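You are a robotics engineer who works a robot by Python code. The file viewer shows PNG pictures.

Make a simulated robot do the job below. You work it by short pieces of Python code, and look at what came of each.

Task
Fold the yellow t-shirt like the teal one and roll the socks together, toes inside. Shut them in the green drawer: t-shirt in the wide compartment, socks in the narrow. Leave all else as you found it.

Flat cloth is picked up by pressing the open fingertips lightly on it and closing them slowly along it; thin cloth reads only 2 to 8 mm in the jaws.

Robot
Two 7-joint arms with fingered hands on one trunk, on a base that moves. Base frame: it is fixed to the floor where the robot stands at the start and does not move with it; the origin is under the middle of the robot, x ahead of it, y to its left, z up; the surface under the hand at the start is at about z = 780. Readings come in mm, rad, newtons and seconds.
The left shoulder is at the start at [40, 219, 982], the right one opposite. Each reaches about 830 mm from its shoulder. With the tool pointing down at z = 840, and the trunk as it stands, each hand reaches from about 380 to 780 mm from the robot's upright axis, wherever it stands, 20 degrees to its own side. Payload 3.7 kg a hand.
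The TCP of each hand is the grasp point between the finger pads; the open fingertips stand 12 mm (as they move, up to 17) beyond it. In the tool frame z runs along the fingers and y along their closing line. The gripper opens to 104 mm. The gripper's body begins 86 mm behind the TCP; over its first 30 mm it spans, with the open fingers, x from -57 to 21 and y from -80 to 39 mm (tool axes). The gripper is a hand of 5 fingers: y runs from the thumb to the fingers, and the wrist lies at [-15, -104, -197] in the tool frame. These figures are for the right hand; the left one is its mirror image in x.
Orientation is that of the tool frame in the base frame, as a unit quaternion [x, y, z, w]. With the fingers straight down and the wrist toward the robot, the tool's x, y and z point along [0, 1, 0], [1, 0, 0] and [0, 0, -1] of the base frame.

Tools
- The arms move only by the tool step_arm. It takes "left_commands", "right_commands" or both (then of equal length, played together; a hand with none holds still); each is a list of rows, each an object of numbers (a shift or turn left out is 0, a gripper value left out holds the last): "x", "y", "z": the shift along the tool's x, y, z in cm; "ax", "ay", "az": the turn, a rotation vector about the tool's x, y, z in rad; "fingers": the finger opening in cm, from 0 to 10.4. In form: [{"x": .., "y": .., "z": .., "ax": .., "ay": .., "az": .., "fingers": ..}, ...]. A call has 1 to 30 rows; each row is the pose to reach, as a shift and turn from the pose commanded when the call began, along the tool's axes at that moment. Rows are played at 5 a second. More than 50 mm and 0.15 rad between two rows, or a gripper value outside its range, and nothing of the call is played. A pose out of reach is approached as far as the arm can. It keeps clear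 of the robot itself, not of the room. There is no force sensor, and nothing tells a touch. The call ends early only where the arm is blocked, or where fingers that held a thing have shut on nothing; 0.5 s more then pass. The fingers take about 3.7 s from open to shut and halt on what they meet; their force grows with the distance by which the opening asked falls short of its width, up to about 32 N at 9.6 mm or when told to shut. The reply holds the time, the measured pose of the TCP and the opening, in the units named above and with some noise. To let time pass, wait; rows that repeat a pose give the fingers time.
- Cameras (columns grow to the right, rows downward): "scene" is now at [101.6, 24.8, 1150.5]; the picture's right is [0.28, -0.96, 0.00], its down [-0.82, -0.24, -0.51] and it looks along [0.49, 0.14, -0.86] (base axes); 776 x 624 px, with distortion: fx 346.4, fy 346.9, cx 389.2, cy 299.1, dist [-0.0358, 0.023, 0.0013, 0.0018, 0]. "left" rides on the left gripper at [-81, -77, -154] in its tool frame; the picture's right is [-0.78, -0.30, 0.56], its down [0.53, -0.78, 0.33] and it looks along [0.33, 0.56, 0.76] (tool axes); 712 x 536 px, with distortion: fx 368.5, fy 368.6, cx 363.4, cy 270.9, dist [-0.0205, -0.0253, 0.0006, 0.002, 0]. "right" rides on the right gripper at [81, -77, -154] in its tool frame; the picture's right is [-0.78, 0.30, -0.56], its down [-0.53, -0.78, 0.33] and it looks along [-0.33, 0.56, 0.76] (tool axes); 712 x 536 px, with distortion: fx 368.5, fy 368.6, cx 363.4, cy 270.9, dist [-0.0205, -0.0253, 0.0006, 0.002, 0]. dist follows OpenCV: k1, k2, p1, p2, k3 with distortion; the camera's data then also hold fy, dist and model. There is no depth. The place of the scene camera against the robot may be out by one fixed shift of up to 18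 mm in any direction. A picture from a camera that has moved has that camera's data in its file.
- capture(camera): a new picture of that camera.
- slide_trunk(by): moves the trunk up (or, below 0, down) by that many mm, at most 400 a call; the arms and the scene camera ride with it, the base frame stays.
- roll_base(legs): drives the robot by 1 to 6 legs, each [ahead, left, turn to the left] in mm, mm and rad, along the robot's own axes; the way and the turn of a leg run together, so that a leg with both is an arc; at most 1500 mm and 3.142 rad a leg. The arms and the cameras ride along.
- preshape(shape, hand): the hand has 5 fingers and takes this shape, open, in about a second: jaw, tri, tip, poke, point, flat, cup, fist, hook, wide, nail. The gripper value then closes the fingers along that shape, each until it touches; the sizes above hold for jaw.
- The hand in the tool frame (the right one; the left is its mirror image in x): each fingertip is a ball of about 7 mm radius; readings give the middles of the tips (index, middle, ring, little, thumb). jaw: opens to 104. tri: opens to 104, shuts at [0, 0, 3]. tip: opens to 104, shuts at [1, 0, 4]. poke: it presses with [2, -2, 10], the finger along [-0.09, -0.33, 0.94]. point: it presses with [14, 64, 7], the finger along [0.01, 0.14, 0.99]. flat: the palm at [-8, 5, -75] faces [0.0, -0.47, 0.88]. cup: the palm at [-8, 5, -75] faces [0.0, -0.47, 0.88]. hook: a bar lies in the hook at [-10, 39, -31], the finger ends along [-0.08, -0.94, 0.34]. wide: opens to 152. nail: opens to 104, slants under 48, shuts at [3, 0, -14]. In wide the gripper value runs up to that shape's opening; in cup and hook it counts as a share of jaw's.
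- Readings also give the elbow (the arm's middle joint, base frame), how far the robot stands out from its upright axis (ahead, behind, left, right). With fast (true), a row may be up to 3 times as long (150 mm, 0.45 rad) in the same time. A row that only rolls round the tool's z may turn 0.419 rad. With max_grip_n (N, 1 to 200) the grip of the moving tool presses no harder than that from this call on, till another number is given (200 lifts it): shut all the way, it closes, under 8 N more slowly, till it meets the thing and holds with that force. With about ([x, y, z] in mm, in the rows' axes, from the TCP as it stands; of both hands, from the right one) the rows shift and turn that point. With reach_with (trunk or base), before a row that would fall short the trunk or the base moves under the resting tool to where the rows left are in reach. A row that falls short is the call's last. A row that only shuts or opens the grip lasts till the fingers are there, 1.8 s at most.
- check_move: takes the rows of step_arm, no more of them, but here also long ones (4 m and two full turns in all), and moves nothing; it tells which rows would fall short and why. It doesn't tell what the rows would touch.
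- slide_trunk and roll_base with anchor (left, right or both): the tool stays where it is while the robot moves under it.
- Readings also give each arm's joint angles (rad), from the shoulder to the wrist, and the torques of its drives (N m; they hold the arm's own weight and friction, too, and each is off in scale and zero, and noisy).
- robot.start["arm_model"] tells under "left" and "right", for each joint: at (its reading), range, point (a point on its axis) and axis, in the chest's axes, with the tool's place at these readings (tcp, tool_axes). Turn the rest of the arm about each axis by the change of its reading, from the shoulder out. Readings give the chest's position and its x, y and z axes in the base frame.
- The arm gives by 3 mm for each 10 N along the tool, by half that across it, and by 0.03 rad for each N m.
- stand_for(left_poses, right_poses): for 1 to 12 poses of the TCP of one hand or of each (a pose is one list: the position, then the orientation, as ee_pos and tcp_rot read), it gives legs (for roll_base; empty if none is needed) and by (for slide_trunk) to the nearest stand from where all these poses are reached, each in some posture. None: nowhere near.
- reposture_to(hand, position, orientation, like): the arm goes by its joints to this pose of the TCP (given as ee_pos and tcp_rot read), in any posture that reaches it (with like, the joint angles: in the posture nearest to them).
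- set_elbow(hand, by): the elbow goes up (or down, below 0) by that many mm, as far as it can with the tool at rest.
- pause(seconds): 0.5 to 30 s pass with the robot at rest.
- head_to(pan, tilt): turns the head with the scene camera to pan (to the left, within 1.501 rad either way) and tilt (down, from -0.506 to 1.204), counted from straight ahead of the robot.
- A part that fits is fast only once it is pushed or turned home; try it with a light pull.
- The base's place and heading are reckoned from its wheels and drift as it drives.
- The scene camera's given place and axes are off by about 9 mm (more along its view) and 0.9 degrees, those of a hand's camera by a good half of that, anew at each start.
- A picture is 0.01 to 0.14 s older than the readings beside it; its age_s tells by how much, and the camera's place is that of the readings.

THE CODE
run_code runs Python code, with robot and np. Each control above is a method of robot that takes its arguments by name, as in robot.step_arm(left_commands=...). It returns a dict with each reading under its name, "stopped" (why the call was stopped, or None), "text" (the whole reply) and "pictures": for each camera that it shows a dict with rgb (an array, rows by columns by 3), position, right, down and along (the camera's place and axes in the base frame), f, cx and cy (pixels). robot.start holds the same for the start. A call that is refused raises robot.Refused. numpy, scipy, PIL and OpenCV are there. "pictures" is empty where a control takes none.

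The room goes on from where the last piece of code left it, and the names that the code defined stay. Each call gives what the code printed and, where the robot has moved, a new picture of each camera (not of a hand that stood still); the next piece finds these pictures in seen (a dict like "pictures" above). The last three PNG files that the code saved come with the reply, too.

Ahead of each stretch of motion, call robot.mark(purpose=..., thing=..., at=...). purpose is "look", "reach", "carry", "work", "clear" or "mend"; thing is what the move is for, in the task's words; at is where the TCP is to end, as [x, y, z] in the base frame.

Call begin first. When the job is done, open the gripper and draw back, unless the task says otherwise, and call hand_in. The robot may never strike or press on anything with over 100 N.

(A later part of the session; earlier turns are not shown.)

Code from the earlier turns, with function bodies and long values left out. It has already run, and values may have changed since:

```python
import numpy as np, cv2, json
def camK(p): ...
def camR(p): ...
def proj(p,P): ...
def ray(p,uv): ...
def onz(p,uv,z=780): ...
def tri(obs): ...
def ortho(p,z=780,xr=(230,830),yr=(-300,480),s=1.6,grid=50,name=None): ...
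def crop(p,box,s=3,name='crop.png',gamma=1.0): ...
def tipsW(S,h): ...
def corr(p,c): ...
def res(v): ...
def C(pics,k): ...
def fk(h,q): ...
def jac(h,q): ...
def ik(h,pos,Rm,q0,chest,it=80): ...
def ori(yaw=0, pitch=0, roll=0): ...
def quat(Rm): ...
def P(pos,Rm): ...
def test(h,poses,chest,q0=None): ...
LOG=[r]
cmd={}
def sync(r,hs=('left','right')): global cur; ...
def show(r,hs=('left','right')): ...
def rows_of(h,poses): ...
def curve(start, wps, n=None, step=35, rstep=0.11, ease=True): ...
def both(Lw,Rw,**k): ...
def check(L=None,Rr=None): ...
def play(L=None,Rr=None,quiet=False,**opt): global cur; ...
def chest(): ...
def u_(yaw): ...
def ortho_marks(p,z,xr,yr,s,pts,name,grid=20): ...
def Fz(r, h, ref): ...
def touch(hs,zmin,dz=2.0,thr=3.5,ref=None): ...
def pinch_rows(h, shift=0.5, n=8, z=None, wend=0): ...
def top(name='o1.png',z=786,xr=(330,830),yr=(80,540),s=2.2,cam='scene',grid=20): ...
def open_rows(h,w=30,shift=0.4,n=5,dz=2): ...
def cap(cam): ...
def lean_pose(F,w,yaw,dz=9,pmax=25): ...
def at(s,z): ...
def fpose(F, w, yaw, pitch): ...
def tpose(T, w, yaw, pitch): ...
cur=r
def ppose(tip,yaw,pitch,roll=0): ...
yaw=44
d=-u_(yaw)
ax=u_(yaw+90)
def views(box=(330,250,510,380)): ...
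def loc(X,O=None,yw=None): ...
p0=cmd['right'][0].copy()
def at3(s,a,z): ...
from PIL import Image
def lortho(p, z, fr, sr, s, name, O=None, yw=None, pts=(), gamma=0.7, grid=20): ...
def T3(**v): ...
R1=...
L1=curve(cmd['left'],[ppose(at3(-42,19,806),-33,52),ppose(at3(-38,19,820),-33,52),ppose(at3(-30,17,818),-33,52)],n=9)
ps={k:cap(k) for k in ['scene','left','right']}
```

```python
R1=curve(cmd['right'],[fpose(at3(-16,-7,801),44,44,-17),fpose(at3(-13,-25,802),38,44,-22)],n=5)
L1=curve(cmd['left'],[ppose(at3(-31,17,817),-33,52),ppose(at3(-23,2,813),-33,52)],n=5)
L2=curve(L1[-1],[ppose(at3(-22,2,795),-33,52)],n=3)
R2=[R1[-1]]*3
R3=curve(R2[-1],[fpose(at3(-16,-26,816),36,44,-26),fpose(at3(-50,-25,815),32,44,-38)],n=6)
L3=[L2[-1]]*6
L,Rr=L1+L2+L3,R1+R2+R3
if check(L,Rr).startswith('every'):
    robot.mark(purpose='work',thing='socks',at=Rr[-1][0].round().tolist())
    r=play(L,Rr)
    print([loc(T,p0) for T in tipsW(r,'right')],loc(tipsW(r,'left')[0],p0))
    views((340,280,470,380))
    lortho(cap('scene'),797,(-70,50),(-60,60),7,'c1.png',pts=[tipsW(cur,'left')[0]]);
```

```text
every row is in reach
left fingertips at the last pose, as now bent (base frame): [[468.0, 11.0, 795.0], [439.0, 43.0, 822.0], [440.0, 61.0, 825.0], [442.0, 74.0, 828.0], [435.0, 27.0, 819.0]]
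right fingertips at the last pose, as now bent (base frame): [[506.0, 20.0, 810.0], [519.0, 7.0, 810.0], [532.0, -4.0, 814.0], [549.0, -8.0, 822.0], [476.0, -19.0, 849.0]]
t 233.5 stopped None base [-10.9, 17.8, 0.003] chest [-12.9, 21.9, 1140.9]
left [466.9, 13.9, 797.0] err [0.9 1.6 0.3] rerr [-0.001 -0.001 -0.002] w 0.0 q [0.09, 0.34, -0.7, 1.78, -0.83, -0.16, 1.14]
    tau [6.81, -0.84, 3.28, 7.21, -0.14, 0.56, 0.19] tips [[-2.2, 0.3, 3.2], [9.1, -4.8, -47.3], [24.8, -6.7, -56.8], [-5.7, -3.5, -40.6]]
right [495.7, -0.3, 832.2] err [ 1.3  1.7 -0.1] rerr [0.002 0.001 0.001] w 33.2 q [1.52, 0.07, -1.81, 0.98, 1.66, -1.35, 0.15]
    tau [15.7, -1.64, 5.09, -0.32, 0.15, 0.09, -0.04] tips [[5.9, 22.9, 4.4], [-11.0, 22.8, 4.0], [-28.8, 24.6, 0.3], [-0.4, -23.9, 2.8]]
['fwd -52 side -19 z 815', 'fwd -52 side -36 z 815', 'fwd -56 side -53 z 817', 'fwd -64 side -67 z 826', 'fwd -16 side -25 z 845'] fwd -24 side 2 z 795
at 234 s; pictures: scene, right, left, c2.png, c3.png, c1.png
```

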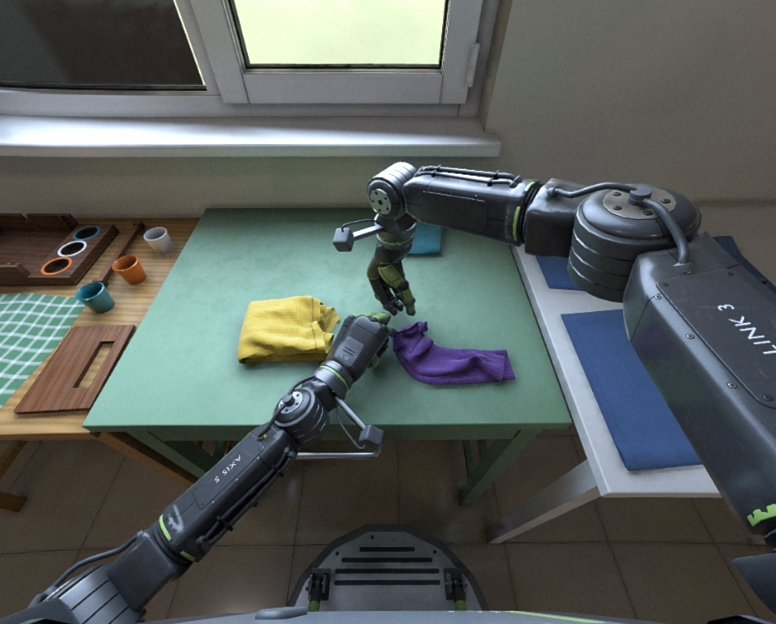

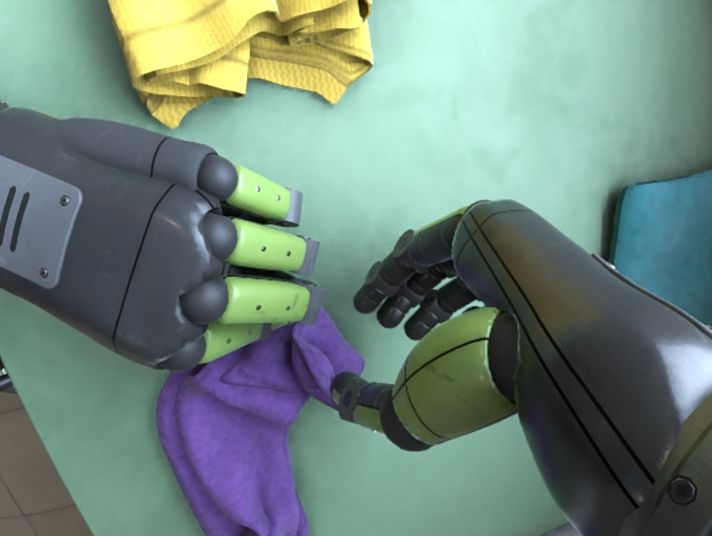

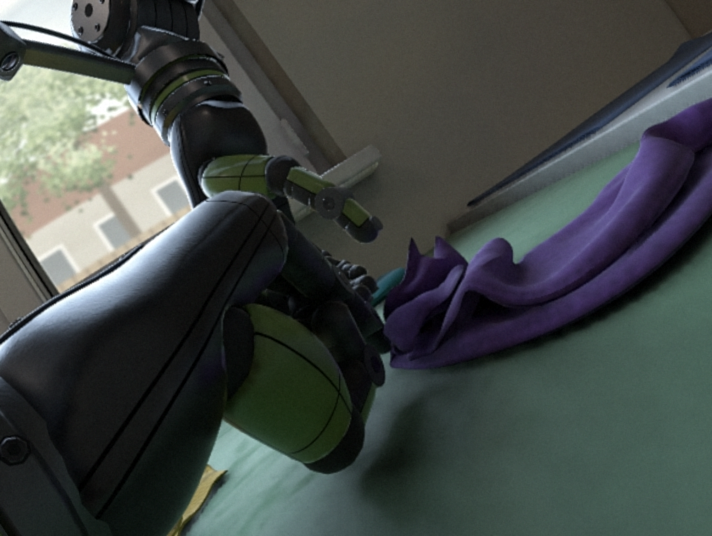

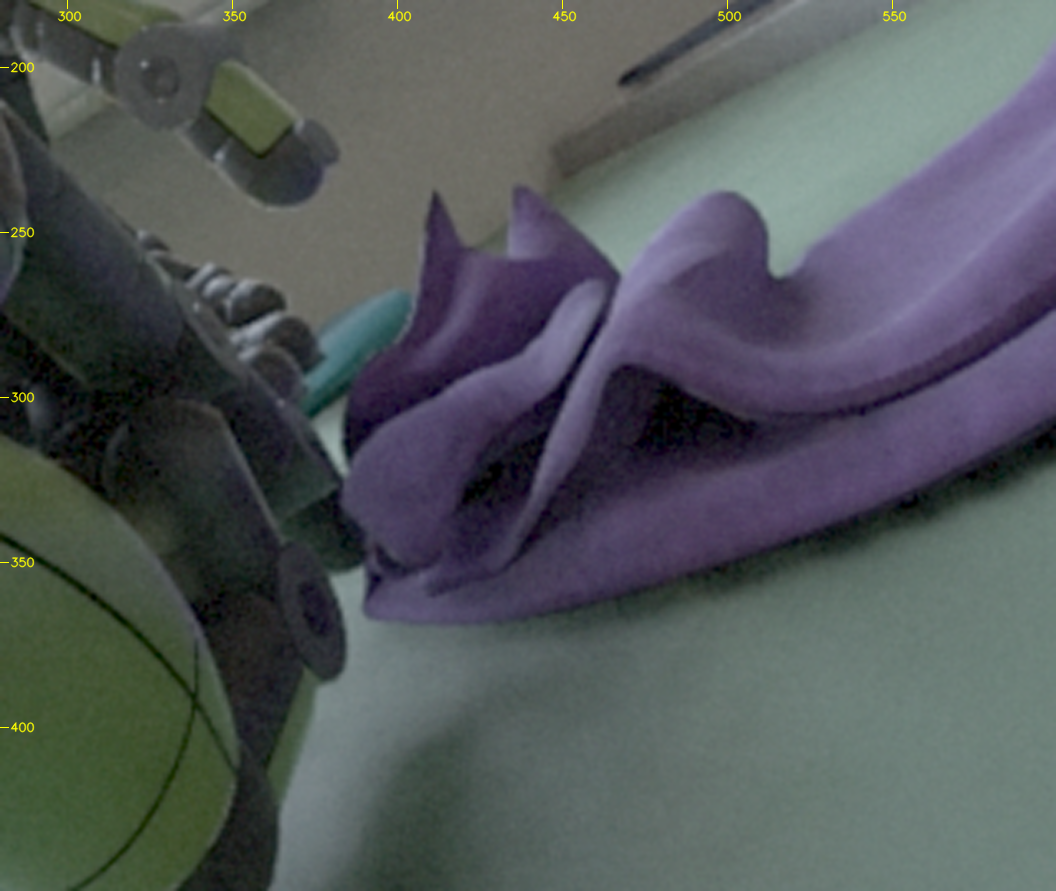

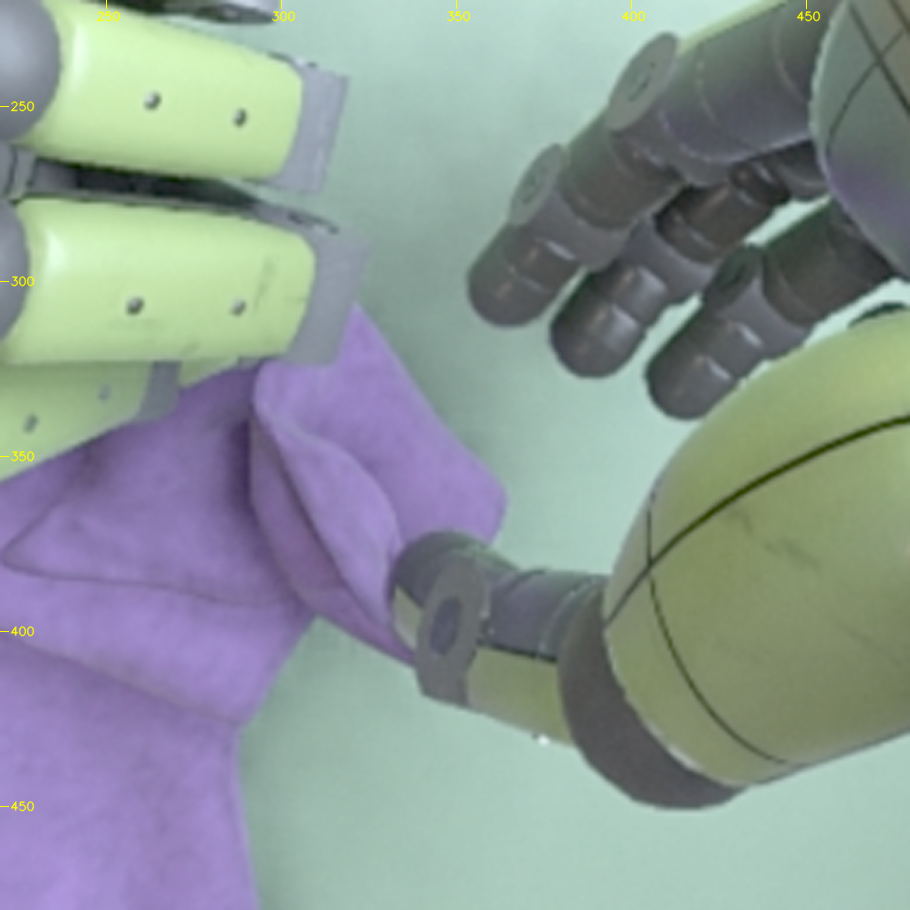

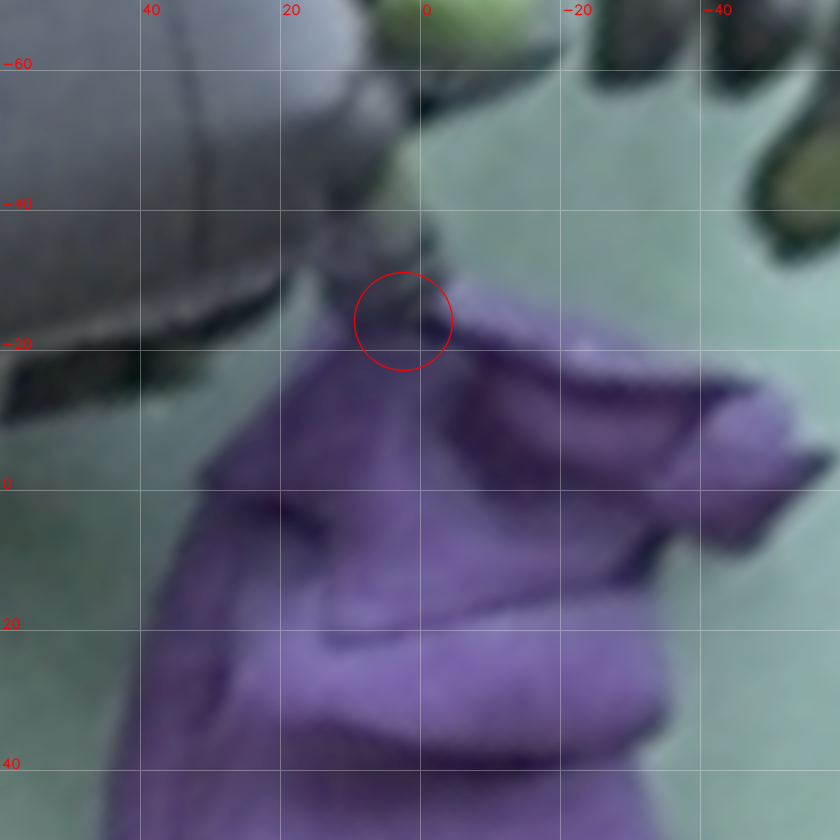

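```python
ps={k:cap(k) for k in ['scene','left','right']}
crop(ps['scene'],(380,305,450,365),14,'c1.png',0.6);crop(ps['right'],(260,280,400,450),6,'c3.png',0.7);crop(ps['left'],(370,220,520,380),6,'c2.png',0.5)
for nm,uv in [('c1',(411,237)),('c2',(437,236)),('knee',(387,300))]:
    p=ps['left']
    for z in (800,810,815,820,825,830):
        X=np.ravel(onz(p,uv,z))
        print(nm,loc(X,p0),proj(ps['scene'],X).round(0),proj(ps['right'],X).round(0))
print(ps['left']['position'])
```

```text
c1 fwd -493 side -1167 z 800 [[519. 102.]] [[-1000. -1000.]]
c1 fwd -312 side -757 z 810 [[500. 145.]] [[-1000. -1000.]]
c1 fwd -222 side -552 z 815 [[486. 177.]] [[798. 411.]]
c1 fwd -132 side -346 z 820 [[467. 219.]] [[713. 420.]]
c1 fwd -42 side -141 z 825 [[441. 280.]] [[508. 417.]]
c1 fwd 49 side 64 z 830 [[401. 371.]] [[ 97. 396.]]
c2 fwd -102 side -356 z 800 [[478. 230.]] [[676. 439.]]
c2 fwd -43 side -198 z 810 [[457. 271.]] [[547. 435.]]
c2 fwd -14 side -120 z 815 [[444. 296.]] [[451. 429.]]
c2 fwd 15 side -41 z 820 [[429. 326.]] [[326. 421.]]
c2 fwd 45 side 38 z 825 [[410. 361.]] [[160. 408.]]
c2 fwd 74 side 116 z 830 [[388. 403.]] [[-37. 382.]]
knee fwd -51 side -68 z 800 [[412. 304.]] [[417. 334.]]
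knee fwd -8 side -0 z 810 [[403. 334.]] [[287. 345.]]
knee fwd 13 side 34 z 815 [[398. 351.]] [[207. 351.]]
knee fwd 34 side 67 z 820 [[393. 369.]] [[115. 358.]]
knee fwd 56 side 101 z 825 [[387. 390.]] [[ 16. 363.]]
knee fwd 77 side 135 z 830 [[381. 413.]] [[-70. 364.]]
[287.229  39.356 832.058]
at 234 s; pictures: c1.png, c3.png, c2.png
```

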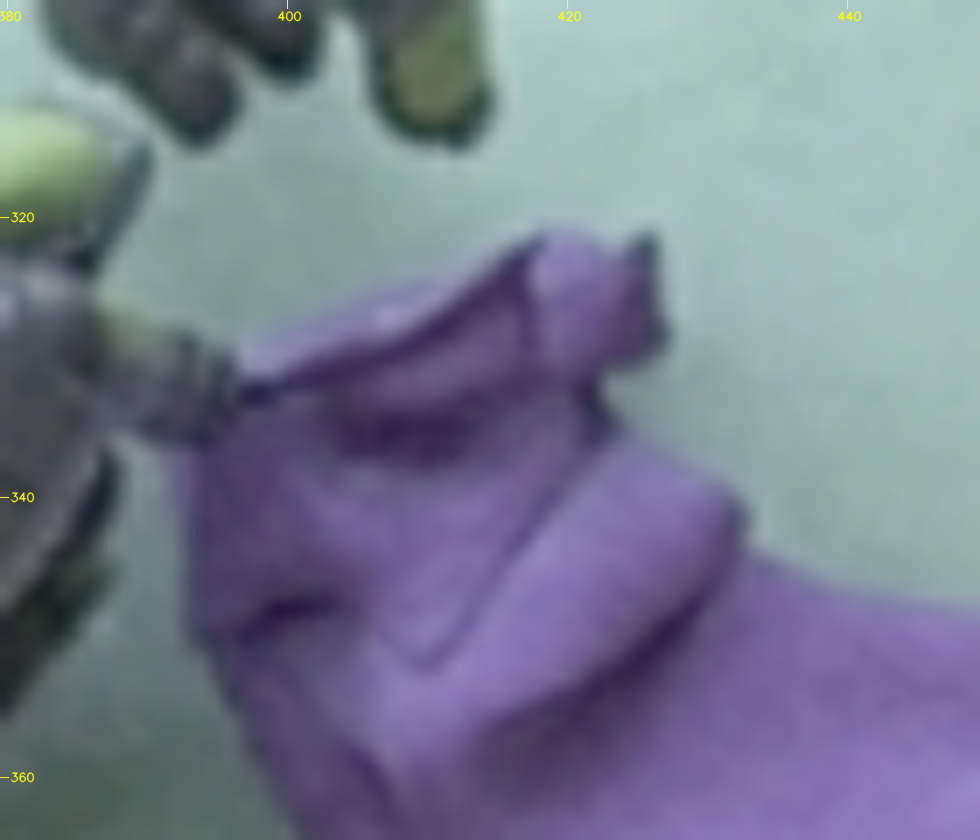

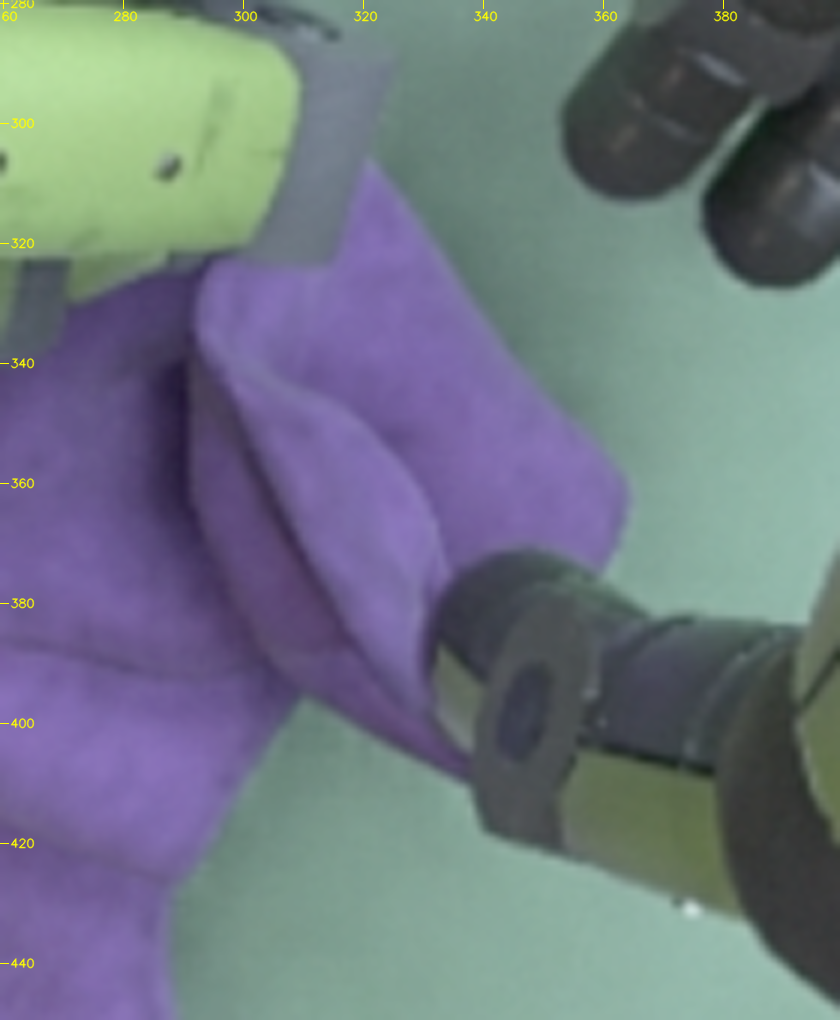

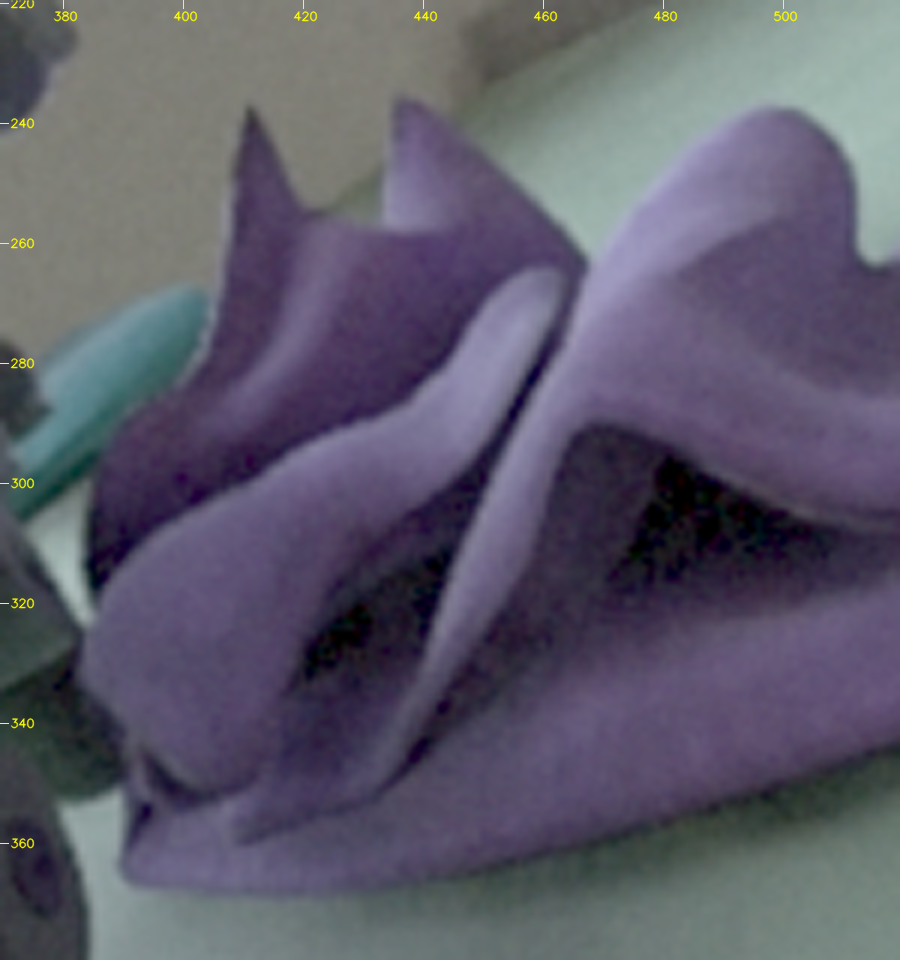

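```python
R1=curve(cmd['right'],[fpose(at3(-48,-21,800),26,44,-40),fpose(at3(-44,-20,787),26,44,-36),fpose(at3(-42,-20,786.5),28,44,-22)],n=7)
L1=[tuple(cmd['left'])]*7
L2=curve(cmd['left'],[ppose(at3(-25,7,812),-33,52),ppose(at3(-22,40,832),-30,52),ppose(at3(-15,52,835),-28,52)],n=8)
R2=[R1[-1]]*3+curve(R1[-1],[fpose(at3(-32,-16,786.5),20,44,-28),fpose(at3(-24,-13,787),11,44,-38)],n=5,ease=False)
R3=[(R2[-1][0],R2[-1][1],0.)]*3;L3=[L2[-1]]*3
L,Rr=L1+L2+L3,R1+R2+R3
if check(L,Rr).startswith('every'):
    robot.mark(purpose='reach',thing='socks',at=Rr[-1][0].round().tolist())
    r=play(L,Rr,max_grip_n=13)
    print([loc(T,p0) for T in tipsW(r,'right')],loc(tipsW(r,'left')[0],p0))
    views((350,280,480,390))
```

```text
every row is in reach
left fingertips at the last pose, as now bent (base frame): [[429.0, 42.0, 835.0], [396.0, 71.0, 862.0], [396.0, 89.0, 865.0], [397.0, 103.0, 868.0], [394.0, 55.0, 859.0]]
right fingertips at the last pose, as now bent (base frame): [[481.0, 11.0, 781.0], [493.0, -1.0, 781.0], [507.0, -11.0, 783.0], [524.0, -15.0, 791.0], [459.0, -19.0, 810.0]]
t 238.8 stopped None base [-10.9, 17.8, 0.003] chest [-13.2, 22.1, 1141.1]
left [427.1, 43.8, 835.9] err [ 1.2  0.5 -0.8] rerr [-0.004 -0.001 -0.006] w 0.0 q [-0.01, 0.46, -0.71, 2.05, -0.79, -0.36, 1.11]
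    tau [5.16, 0.62, 3.63, 6.91, -0.36, 0.59, 0.14] tips [[-2.6, 0.1, 3.5], [9.1, -4.8, -47.3], [24.8, -6.7, -56.8], [-5.7, -3.5, -40.6]]
right [474.3, -4.6, 797.7] err [ 1.   1.1 -0.1] rerr [0.002 0.001 0.001] w 4.4 q [1.47, 0.11, -1.85, 1.09, 1.62, -1.28, 0.22]
    tau [16.14, -0.96, 5.15, -0.2, 0.04, 0.13, -0.01] tips [[6.7, 9.8, 3.7], [-10.8, 6.8, 3.2], [-27.9, 4.4, -0.3], [1.4, -4.2, 1.3]]
['fwd -24 side -6 z 789', 'fwd -22 side -24 z 791', 'fwd -22 side -41 z 795', 'fwd -30 side -56 z 803', 'fwd -14 side -12 z 799'] fwd -16 side 51 z 834
at 239 s; pictures: scene, right, left, c1.png, c2.png, c3.png
```

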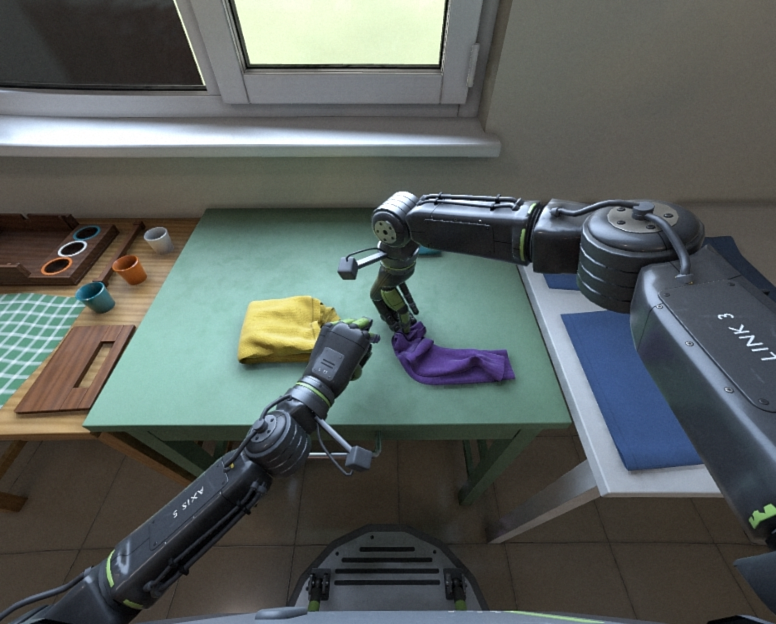

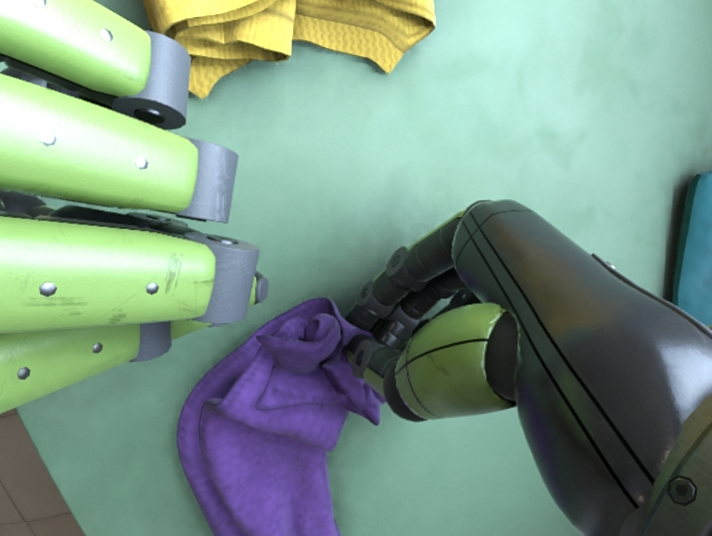

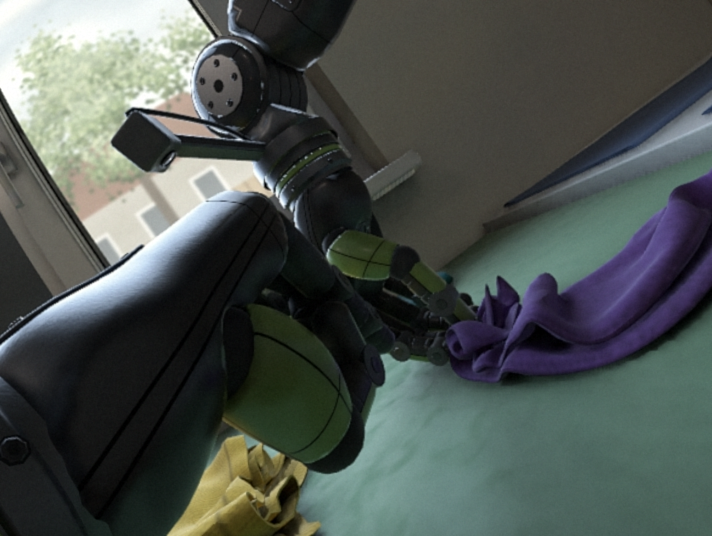

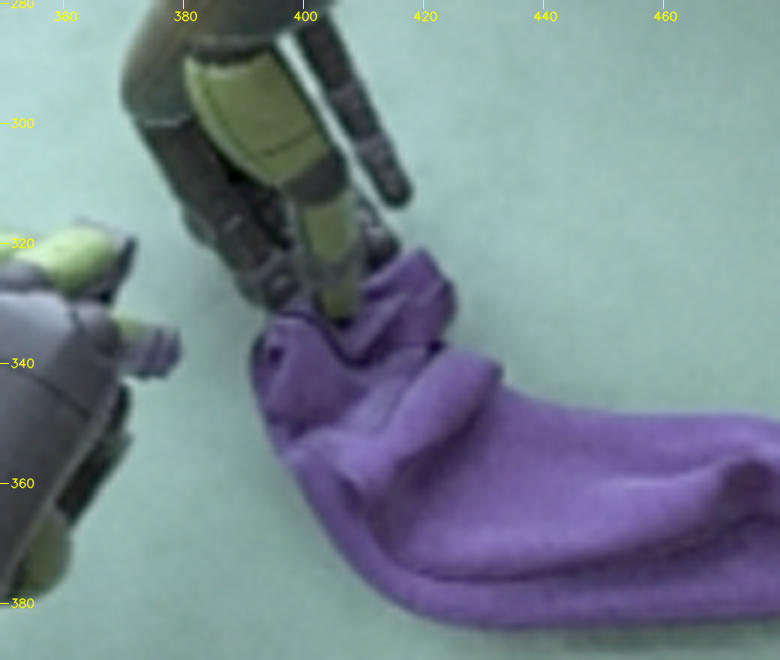

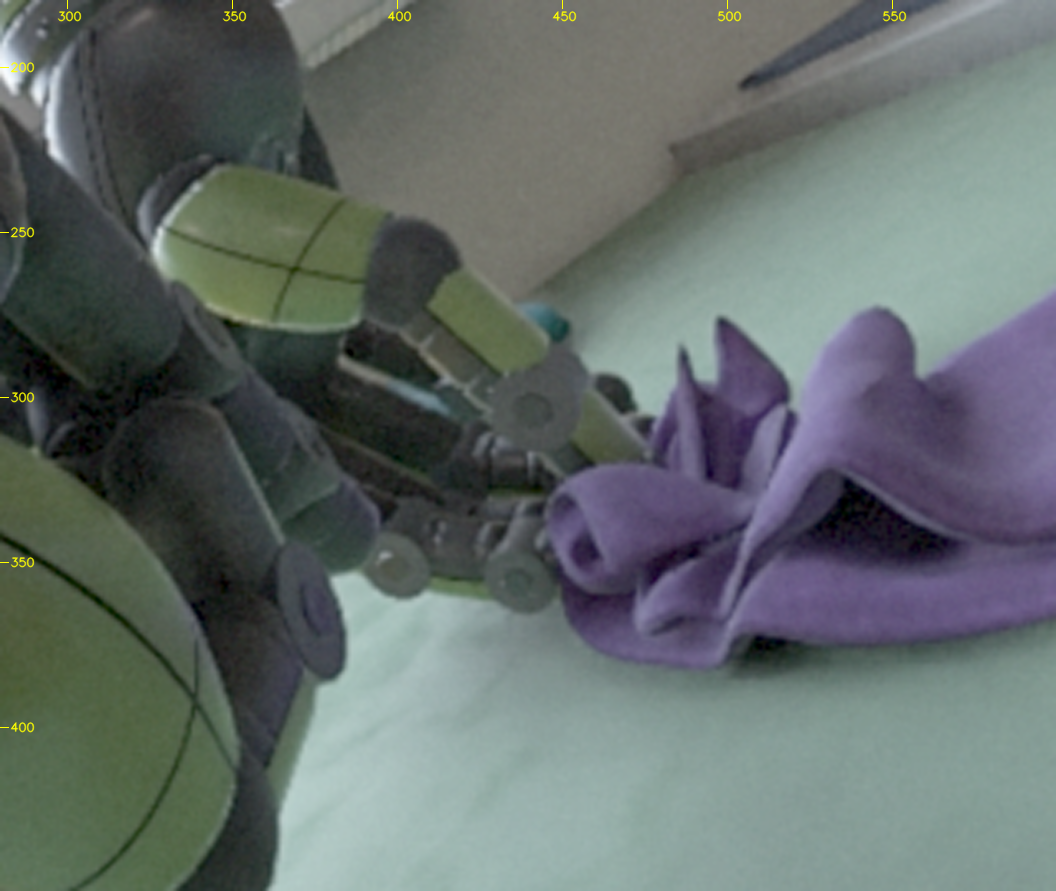

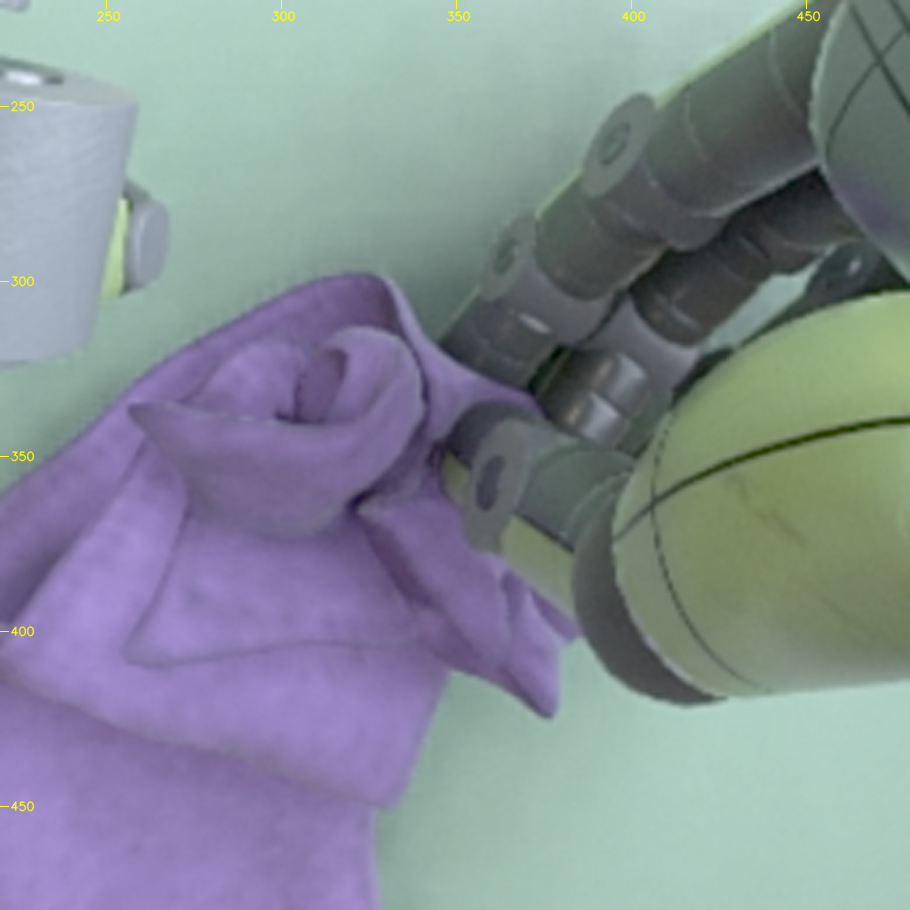

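```python
Rw_=[(at3(-15,-12,806),ori(44,-32),0),(at3(0,-10,829),ori(49,-5),0),(at3(24,-7,833),ori(57,23),0),((419,-41,818),ori(66,45),0)]
Rr=curve(cmd['right'],Rw_,step=14,rstep=0.125)
L=curve(cmd['left'],[ppose((410,32,836),-24,52)],n=len(Rr))
print(len(Rr))
if check(L,Rr).startswith('every'):
    robot.mark(purpose='work',thing='socks',at=Rr[-1][0].round().tolist())
    r=play(L,Rr)
    print([loc(T,p0) for T in tipsW(r,'right')],r['right_elbow'])
    views((360,300,490,400))
```

```text
15
every row is in reach
left fingertips at the last pose, as now bent (base frame): [[411.0, 34.0, 836.0], [377.0, 61.0, 863.0], [376.0, 79.0, 866.0], [376.0, 92.0, 869.0], [376.0, 45.0, 860.0]]
right fingertips at the last pose, as now bent (base frame): [[419.0, -28.0, 822.0], [433.0, -38.0, 821.0], [447.0, -49.0, 821.0], [457.0, -61.0, 831.0], [418.0, -41.0, 815.0]]
t 242.7 stopped None base [-10.9, 17.8, 0.003] chest [-14.1, 20.6, 1140.5]
left [410.1, 36.7, 837.5] err [ 1.4  1.4 -0.2] rerr [ 0.003 -0.003 -0.004] w 0.0 q [-0.1, 0.39, -0.71, 2.09, -0.88, -0.43, 1.07]
    tau [4.85, 0.47, 2.73, 7.59, -0.26, 0.65, 0.17] tips [[-2.6, 0.1, 3.5], [9.1, -4.8, -47.3], [24.8, -6.7, -56.8], [-5.7, -3.5, -40.6]]
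right [420.1, -39.8, 818.6] err [1.1 1.2 0.6] rerr [-0.003  0.005  0.004] w 4.4 q [0.96, 0.96, -1.66, 1.79, 0.55, 0.36, 0.46]
    tau [9.19, 2.16, 6.27, 2.74, 0.27, 1.12, -0.07] tips [[5.9, 11.2, 3.6], [-10.8, 6.8, 3.2], [-27.9, 4.4, -0.3], [0.7, -2.7, 1.3]]
['fwd 38 side 9 z 824', 'fwd 35 side -8 z 821', 'fwd 32 side -25 z 822', 'fwd 33 side -41 z 831', 'fwd 47 side -0 z 816'] [190.1, -443.8, 1026.0]
at 243 s; pictures: scene, right, left, c1.png, c2.png, c3.png
```

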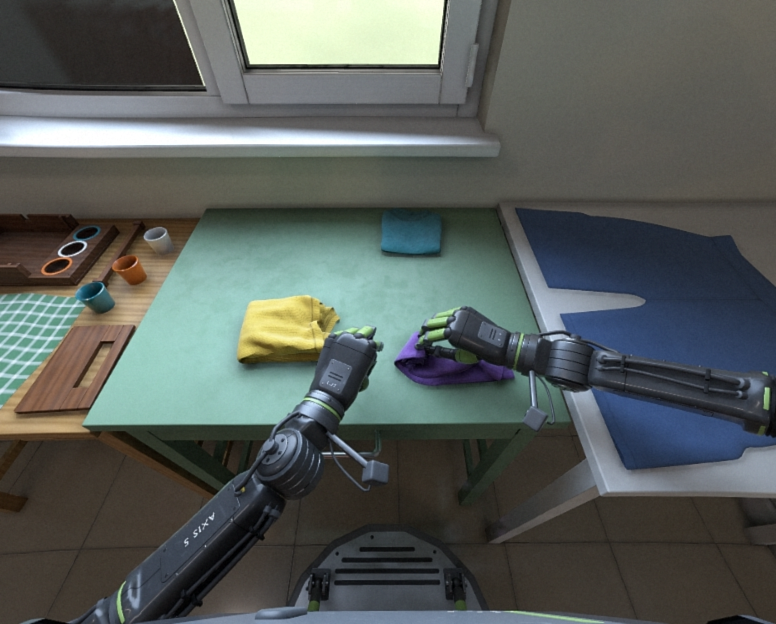

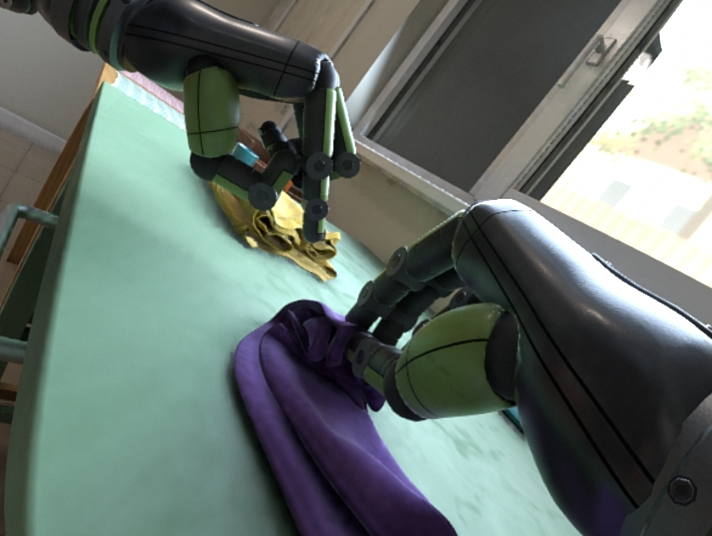

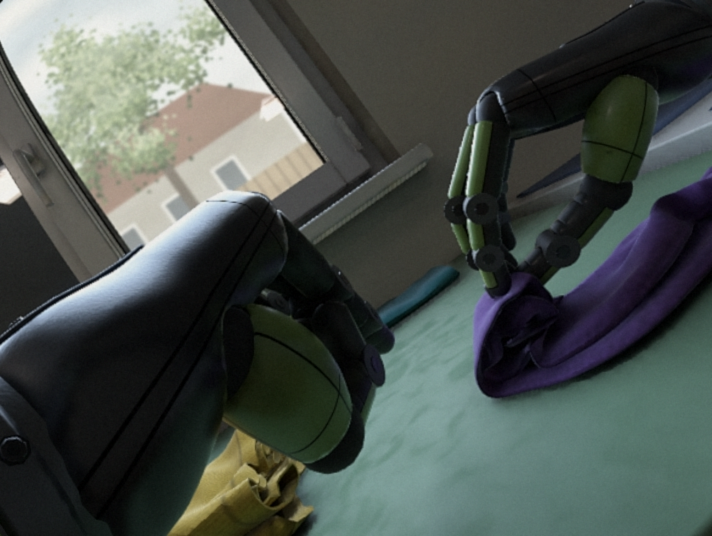

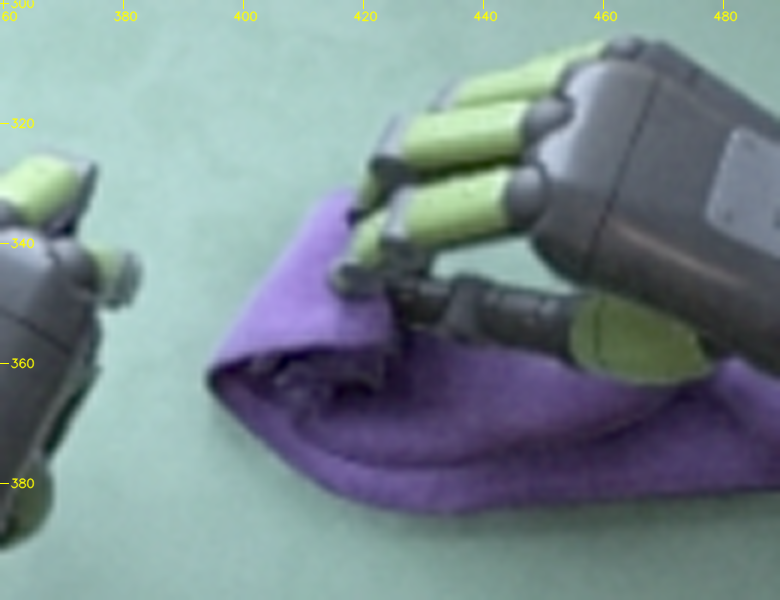

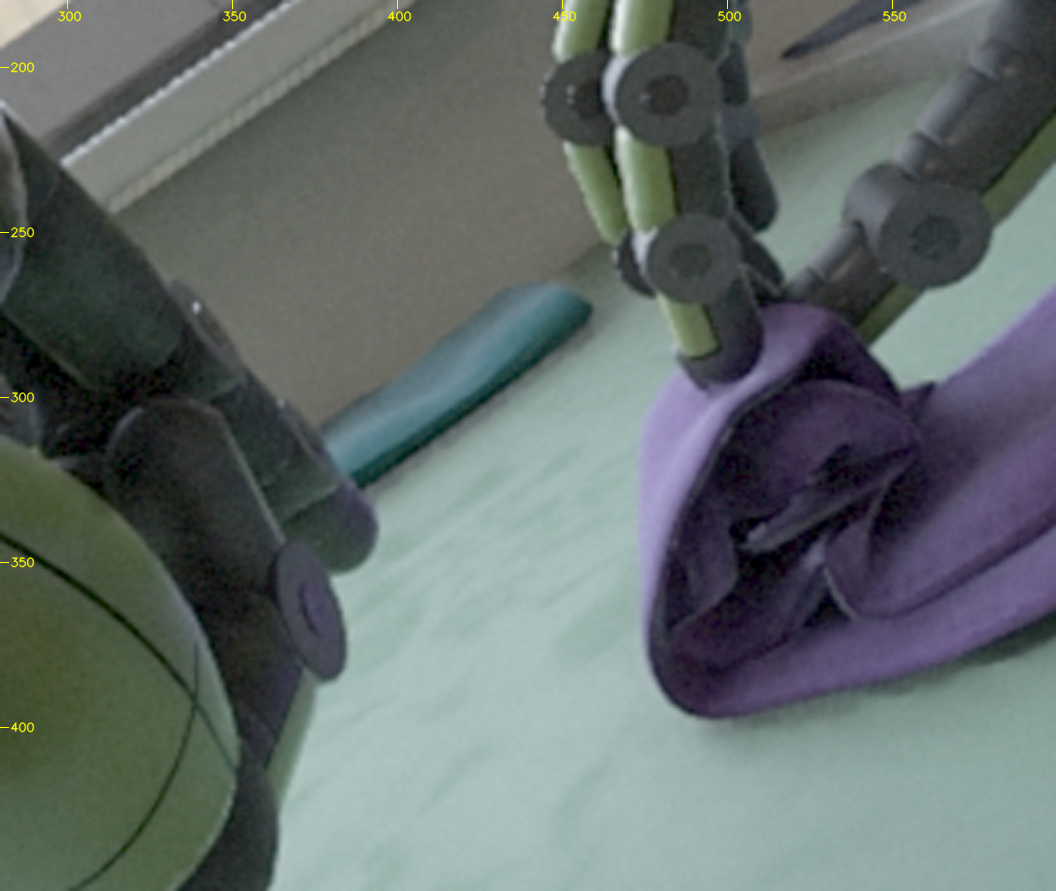

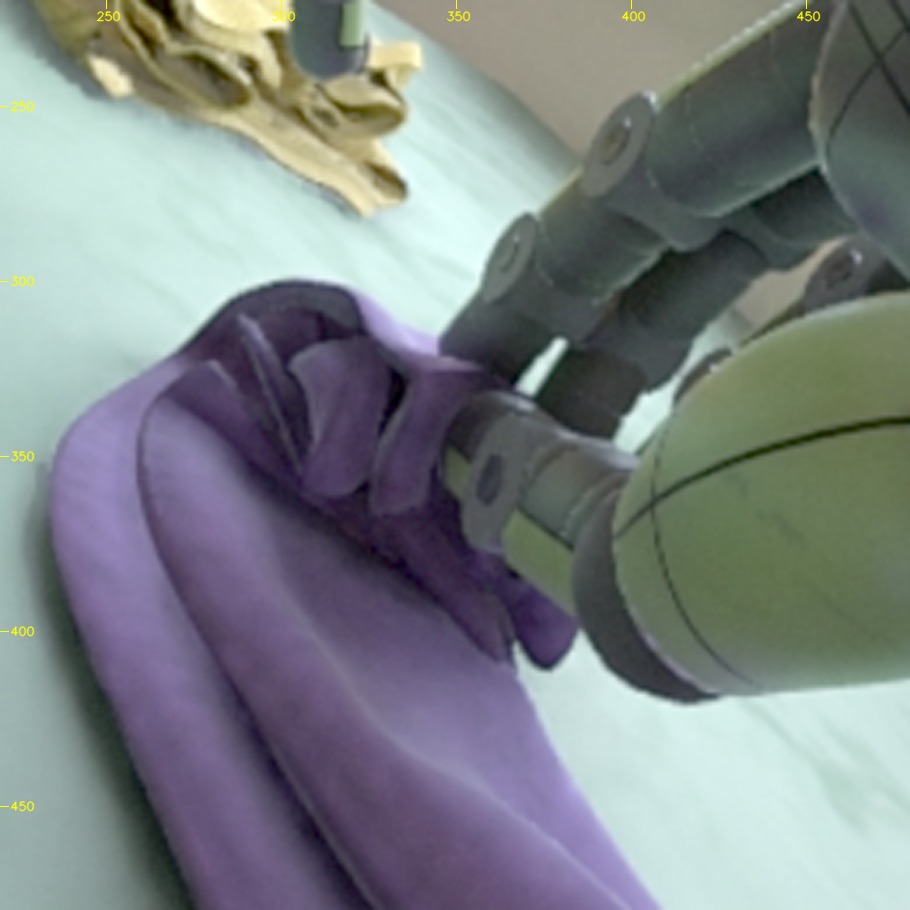

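```python
ps={k:cap(k) for k in ['scene','left','right']}
def frame(O,yw):
    global p0,yaw,d,ax
    p0=np.array([O[0],O[1],800.]);yaw=yw;d=-u_(yw);ax=u_(yw+90)
frame((420,-40),70)
print('rear near',T3(scene=(394,362),left=(485,390),right=(236,346)))
print('top near',T3(scene=(414,357),left=(505,302),right=(303,300)))
print('front',T3(scene=(425,354),left=(533,274),right=(345,322)))
print('Ntip',T3(left=(562,296),right=(376,408)))
print([loc(T,p0) for T in tipsW(cur,'right')])
a=lortho(ps['scene'],790,(-70,100),(-60,70),4.5,None);b=lortho(ps['scene'],812,(-70,100),(-60,70),4.5,None)
Image.fromarray(np.hstack([a,b])).save('o1.png')
crop(ps['left'],(450,240,600,420),5.5,'c2.png',0.4)
```

```text
rear near ('fwd -41 side 30 z 777', [11.7, 8.6, 17.5])
top near ('fwd -10 side 30 z 820', [6.8, 4.1, 5.3])
front ('fwd 7 side 16 z 823', [5.3, 6.3, 1.9])
Ntip ('fwd 20 side -16 z 796', [4.4, 4.4])
['fwd -11 side 5 z 824', 'fwd -7 side -11 z 821', 'fwd -1 side -28 z 822', 'fwd 7 side -42 z 831', 'fwd 1 side 1 z 816']
at 243 s; pictures: o1.png, c2.png
```

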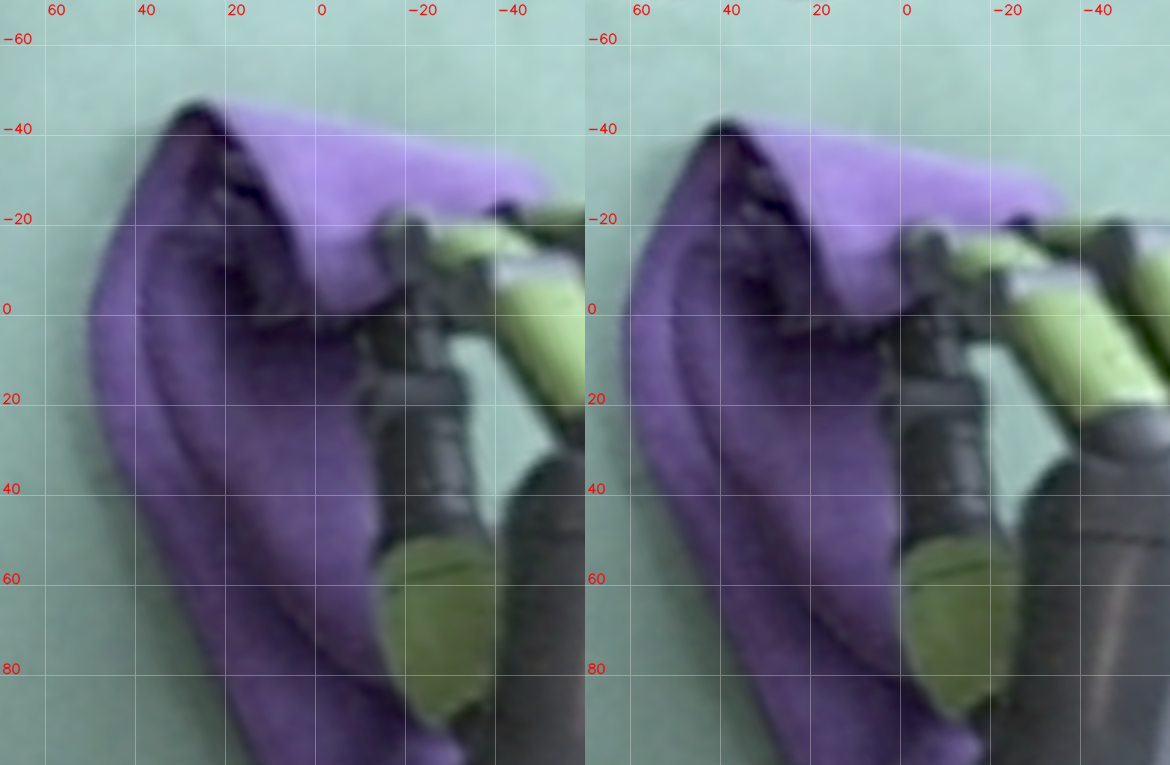

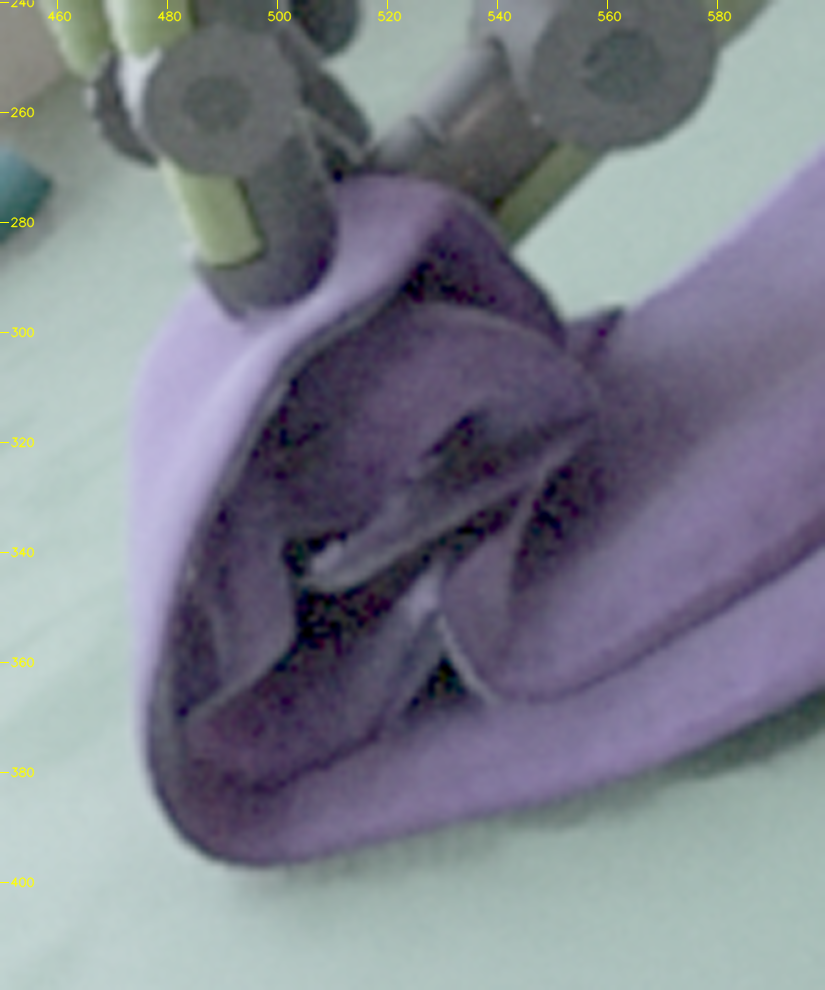

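```python
R1=curve(cmd['right'],[(at3(9,0,817),ori(72,47),0),(at3(15,-1,809),ori(76,48),0)],n=5)
R1=R1+[R1[-1]]*3
L1=curve(cmd['left'],[ppose(at3(-25,36,838),-20,52),ppose(at3(-13,16,826),-16,52),ppose(at3(-12,15,804),-16,52)],n=8)
if check(L1,R1).startswith('every'):
    robot.mark(purpose='work',thing='socks',at=R1[-1][0].round().tolist())
    r=play(L1,R1)
    print([loc(T,p0) for T in tipsW(r,'right')],loc(tipsW(r,'left')[0],p0),r['right_elbow'])
    views((370,305,500,405))
```

```text
every row is in reach
left fingertips at the last pose, as now bent (base frame): [[411.0, -22.0, 804.0], [374.0, 0.0, 831.0], [370.0, 18.0, 834.0], [368.0, 31.0, 837.0], [375.0, -16.0, 828.0]]
right fingertips at the last pose, as now bent (base frame): [[414.0, -42.0, 815.0], [429.0, -49.0, 812.0], [445.0, -57.0, 812.0], [457.0, -68.0, 822.0], [416.0, -54.0, 806.0]]
t 244.7 stopped None base [-10.9, 17.8, 0.003] chest [-14.0, 20.1, 1140.8]
left [409.1, -19.9, 805.4] err [ 0.8  0.6 -0.3] rerr [ 0.002 -0.002 -0.001] w 0.0 q [-0.08, 0.17, -0.86, 1.88, -1.3, -0.61, 1.31]
    tau [4.33, -4.08, 0.6, 7.58, -0.42, 0.29, 0.09] tips [[-2.4, 1.2, 2.7], [9.1, -4.8, -47.3], [24.8, -6.7, -56.8], [-5.7, -3.5, -40.6]]
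right [416.7, -53.8, 809.3] err [0.9 0.6 0.3] rerr [0.003 0.003 0.005] w 4.4 q [1.09, 0.9, -1.83, 1.6, 0.39, 0.68, 0.63]
    tau [10.33, 1.92, 5.64, 1.99, 0.42, 1.14, -0.02] tips [[5.9, 11.2, 3.6], [-10.8, 6.8, 3.2], [-27.9, 4.4, -0.3], [0.7, -2.7, 1.3]]
['fwd 5 side 5 z 815', 'fwd 6 side -12 z 812', 'fwd 8 side -29 z 813', 'fwd 14 side -44 z 822', 'fwd 15 side -1 z 806'] fwd -13 side 14 z 805 [211.9, -434.0, 1038.0]
at 245 s; pictures: scene, right, left, c1.png, c2.png, c3.png
```

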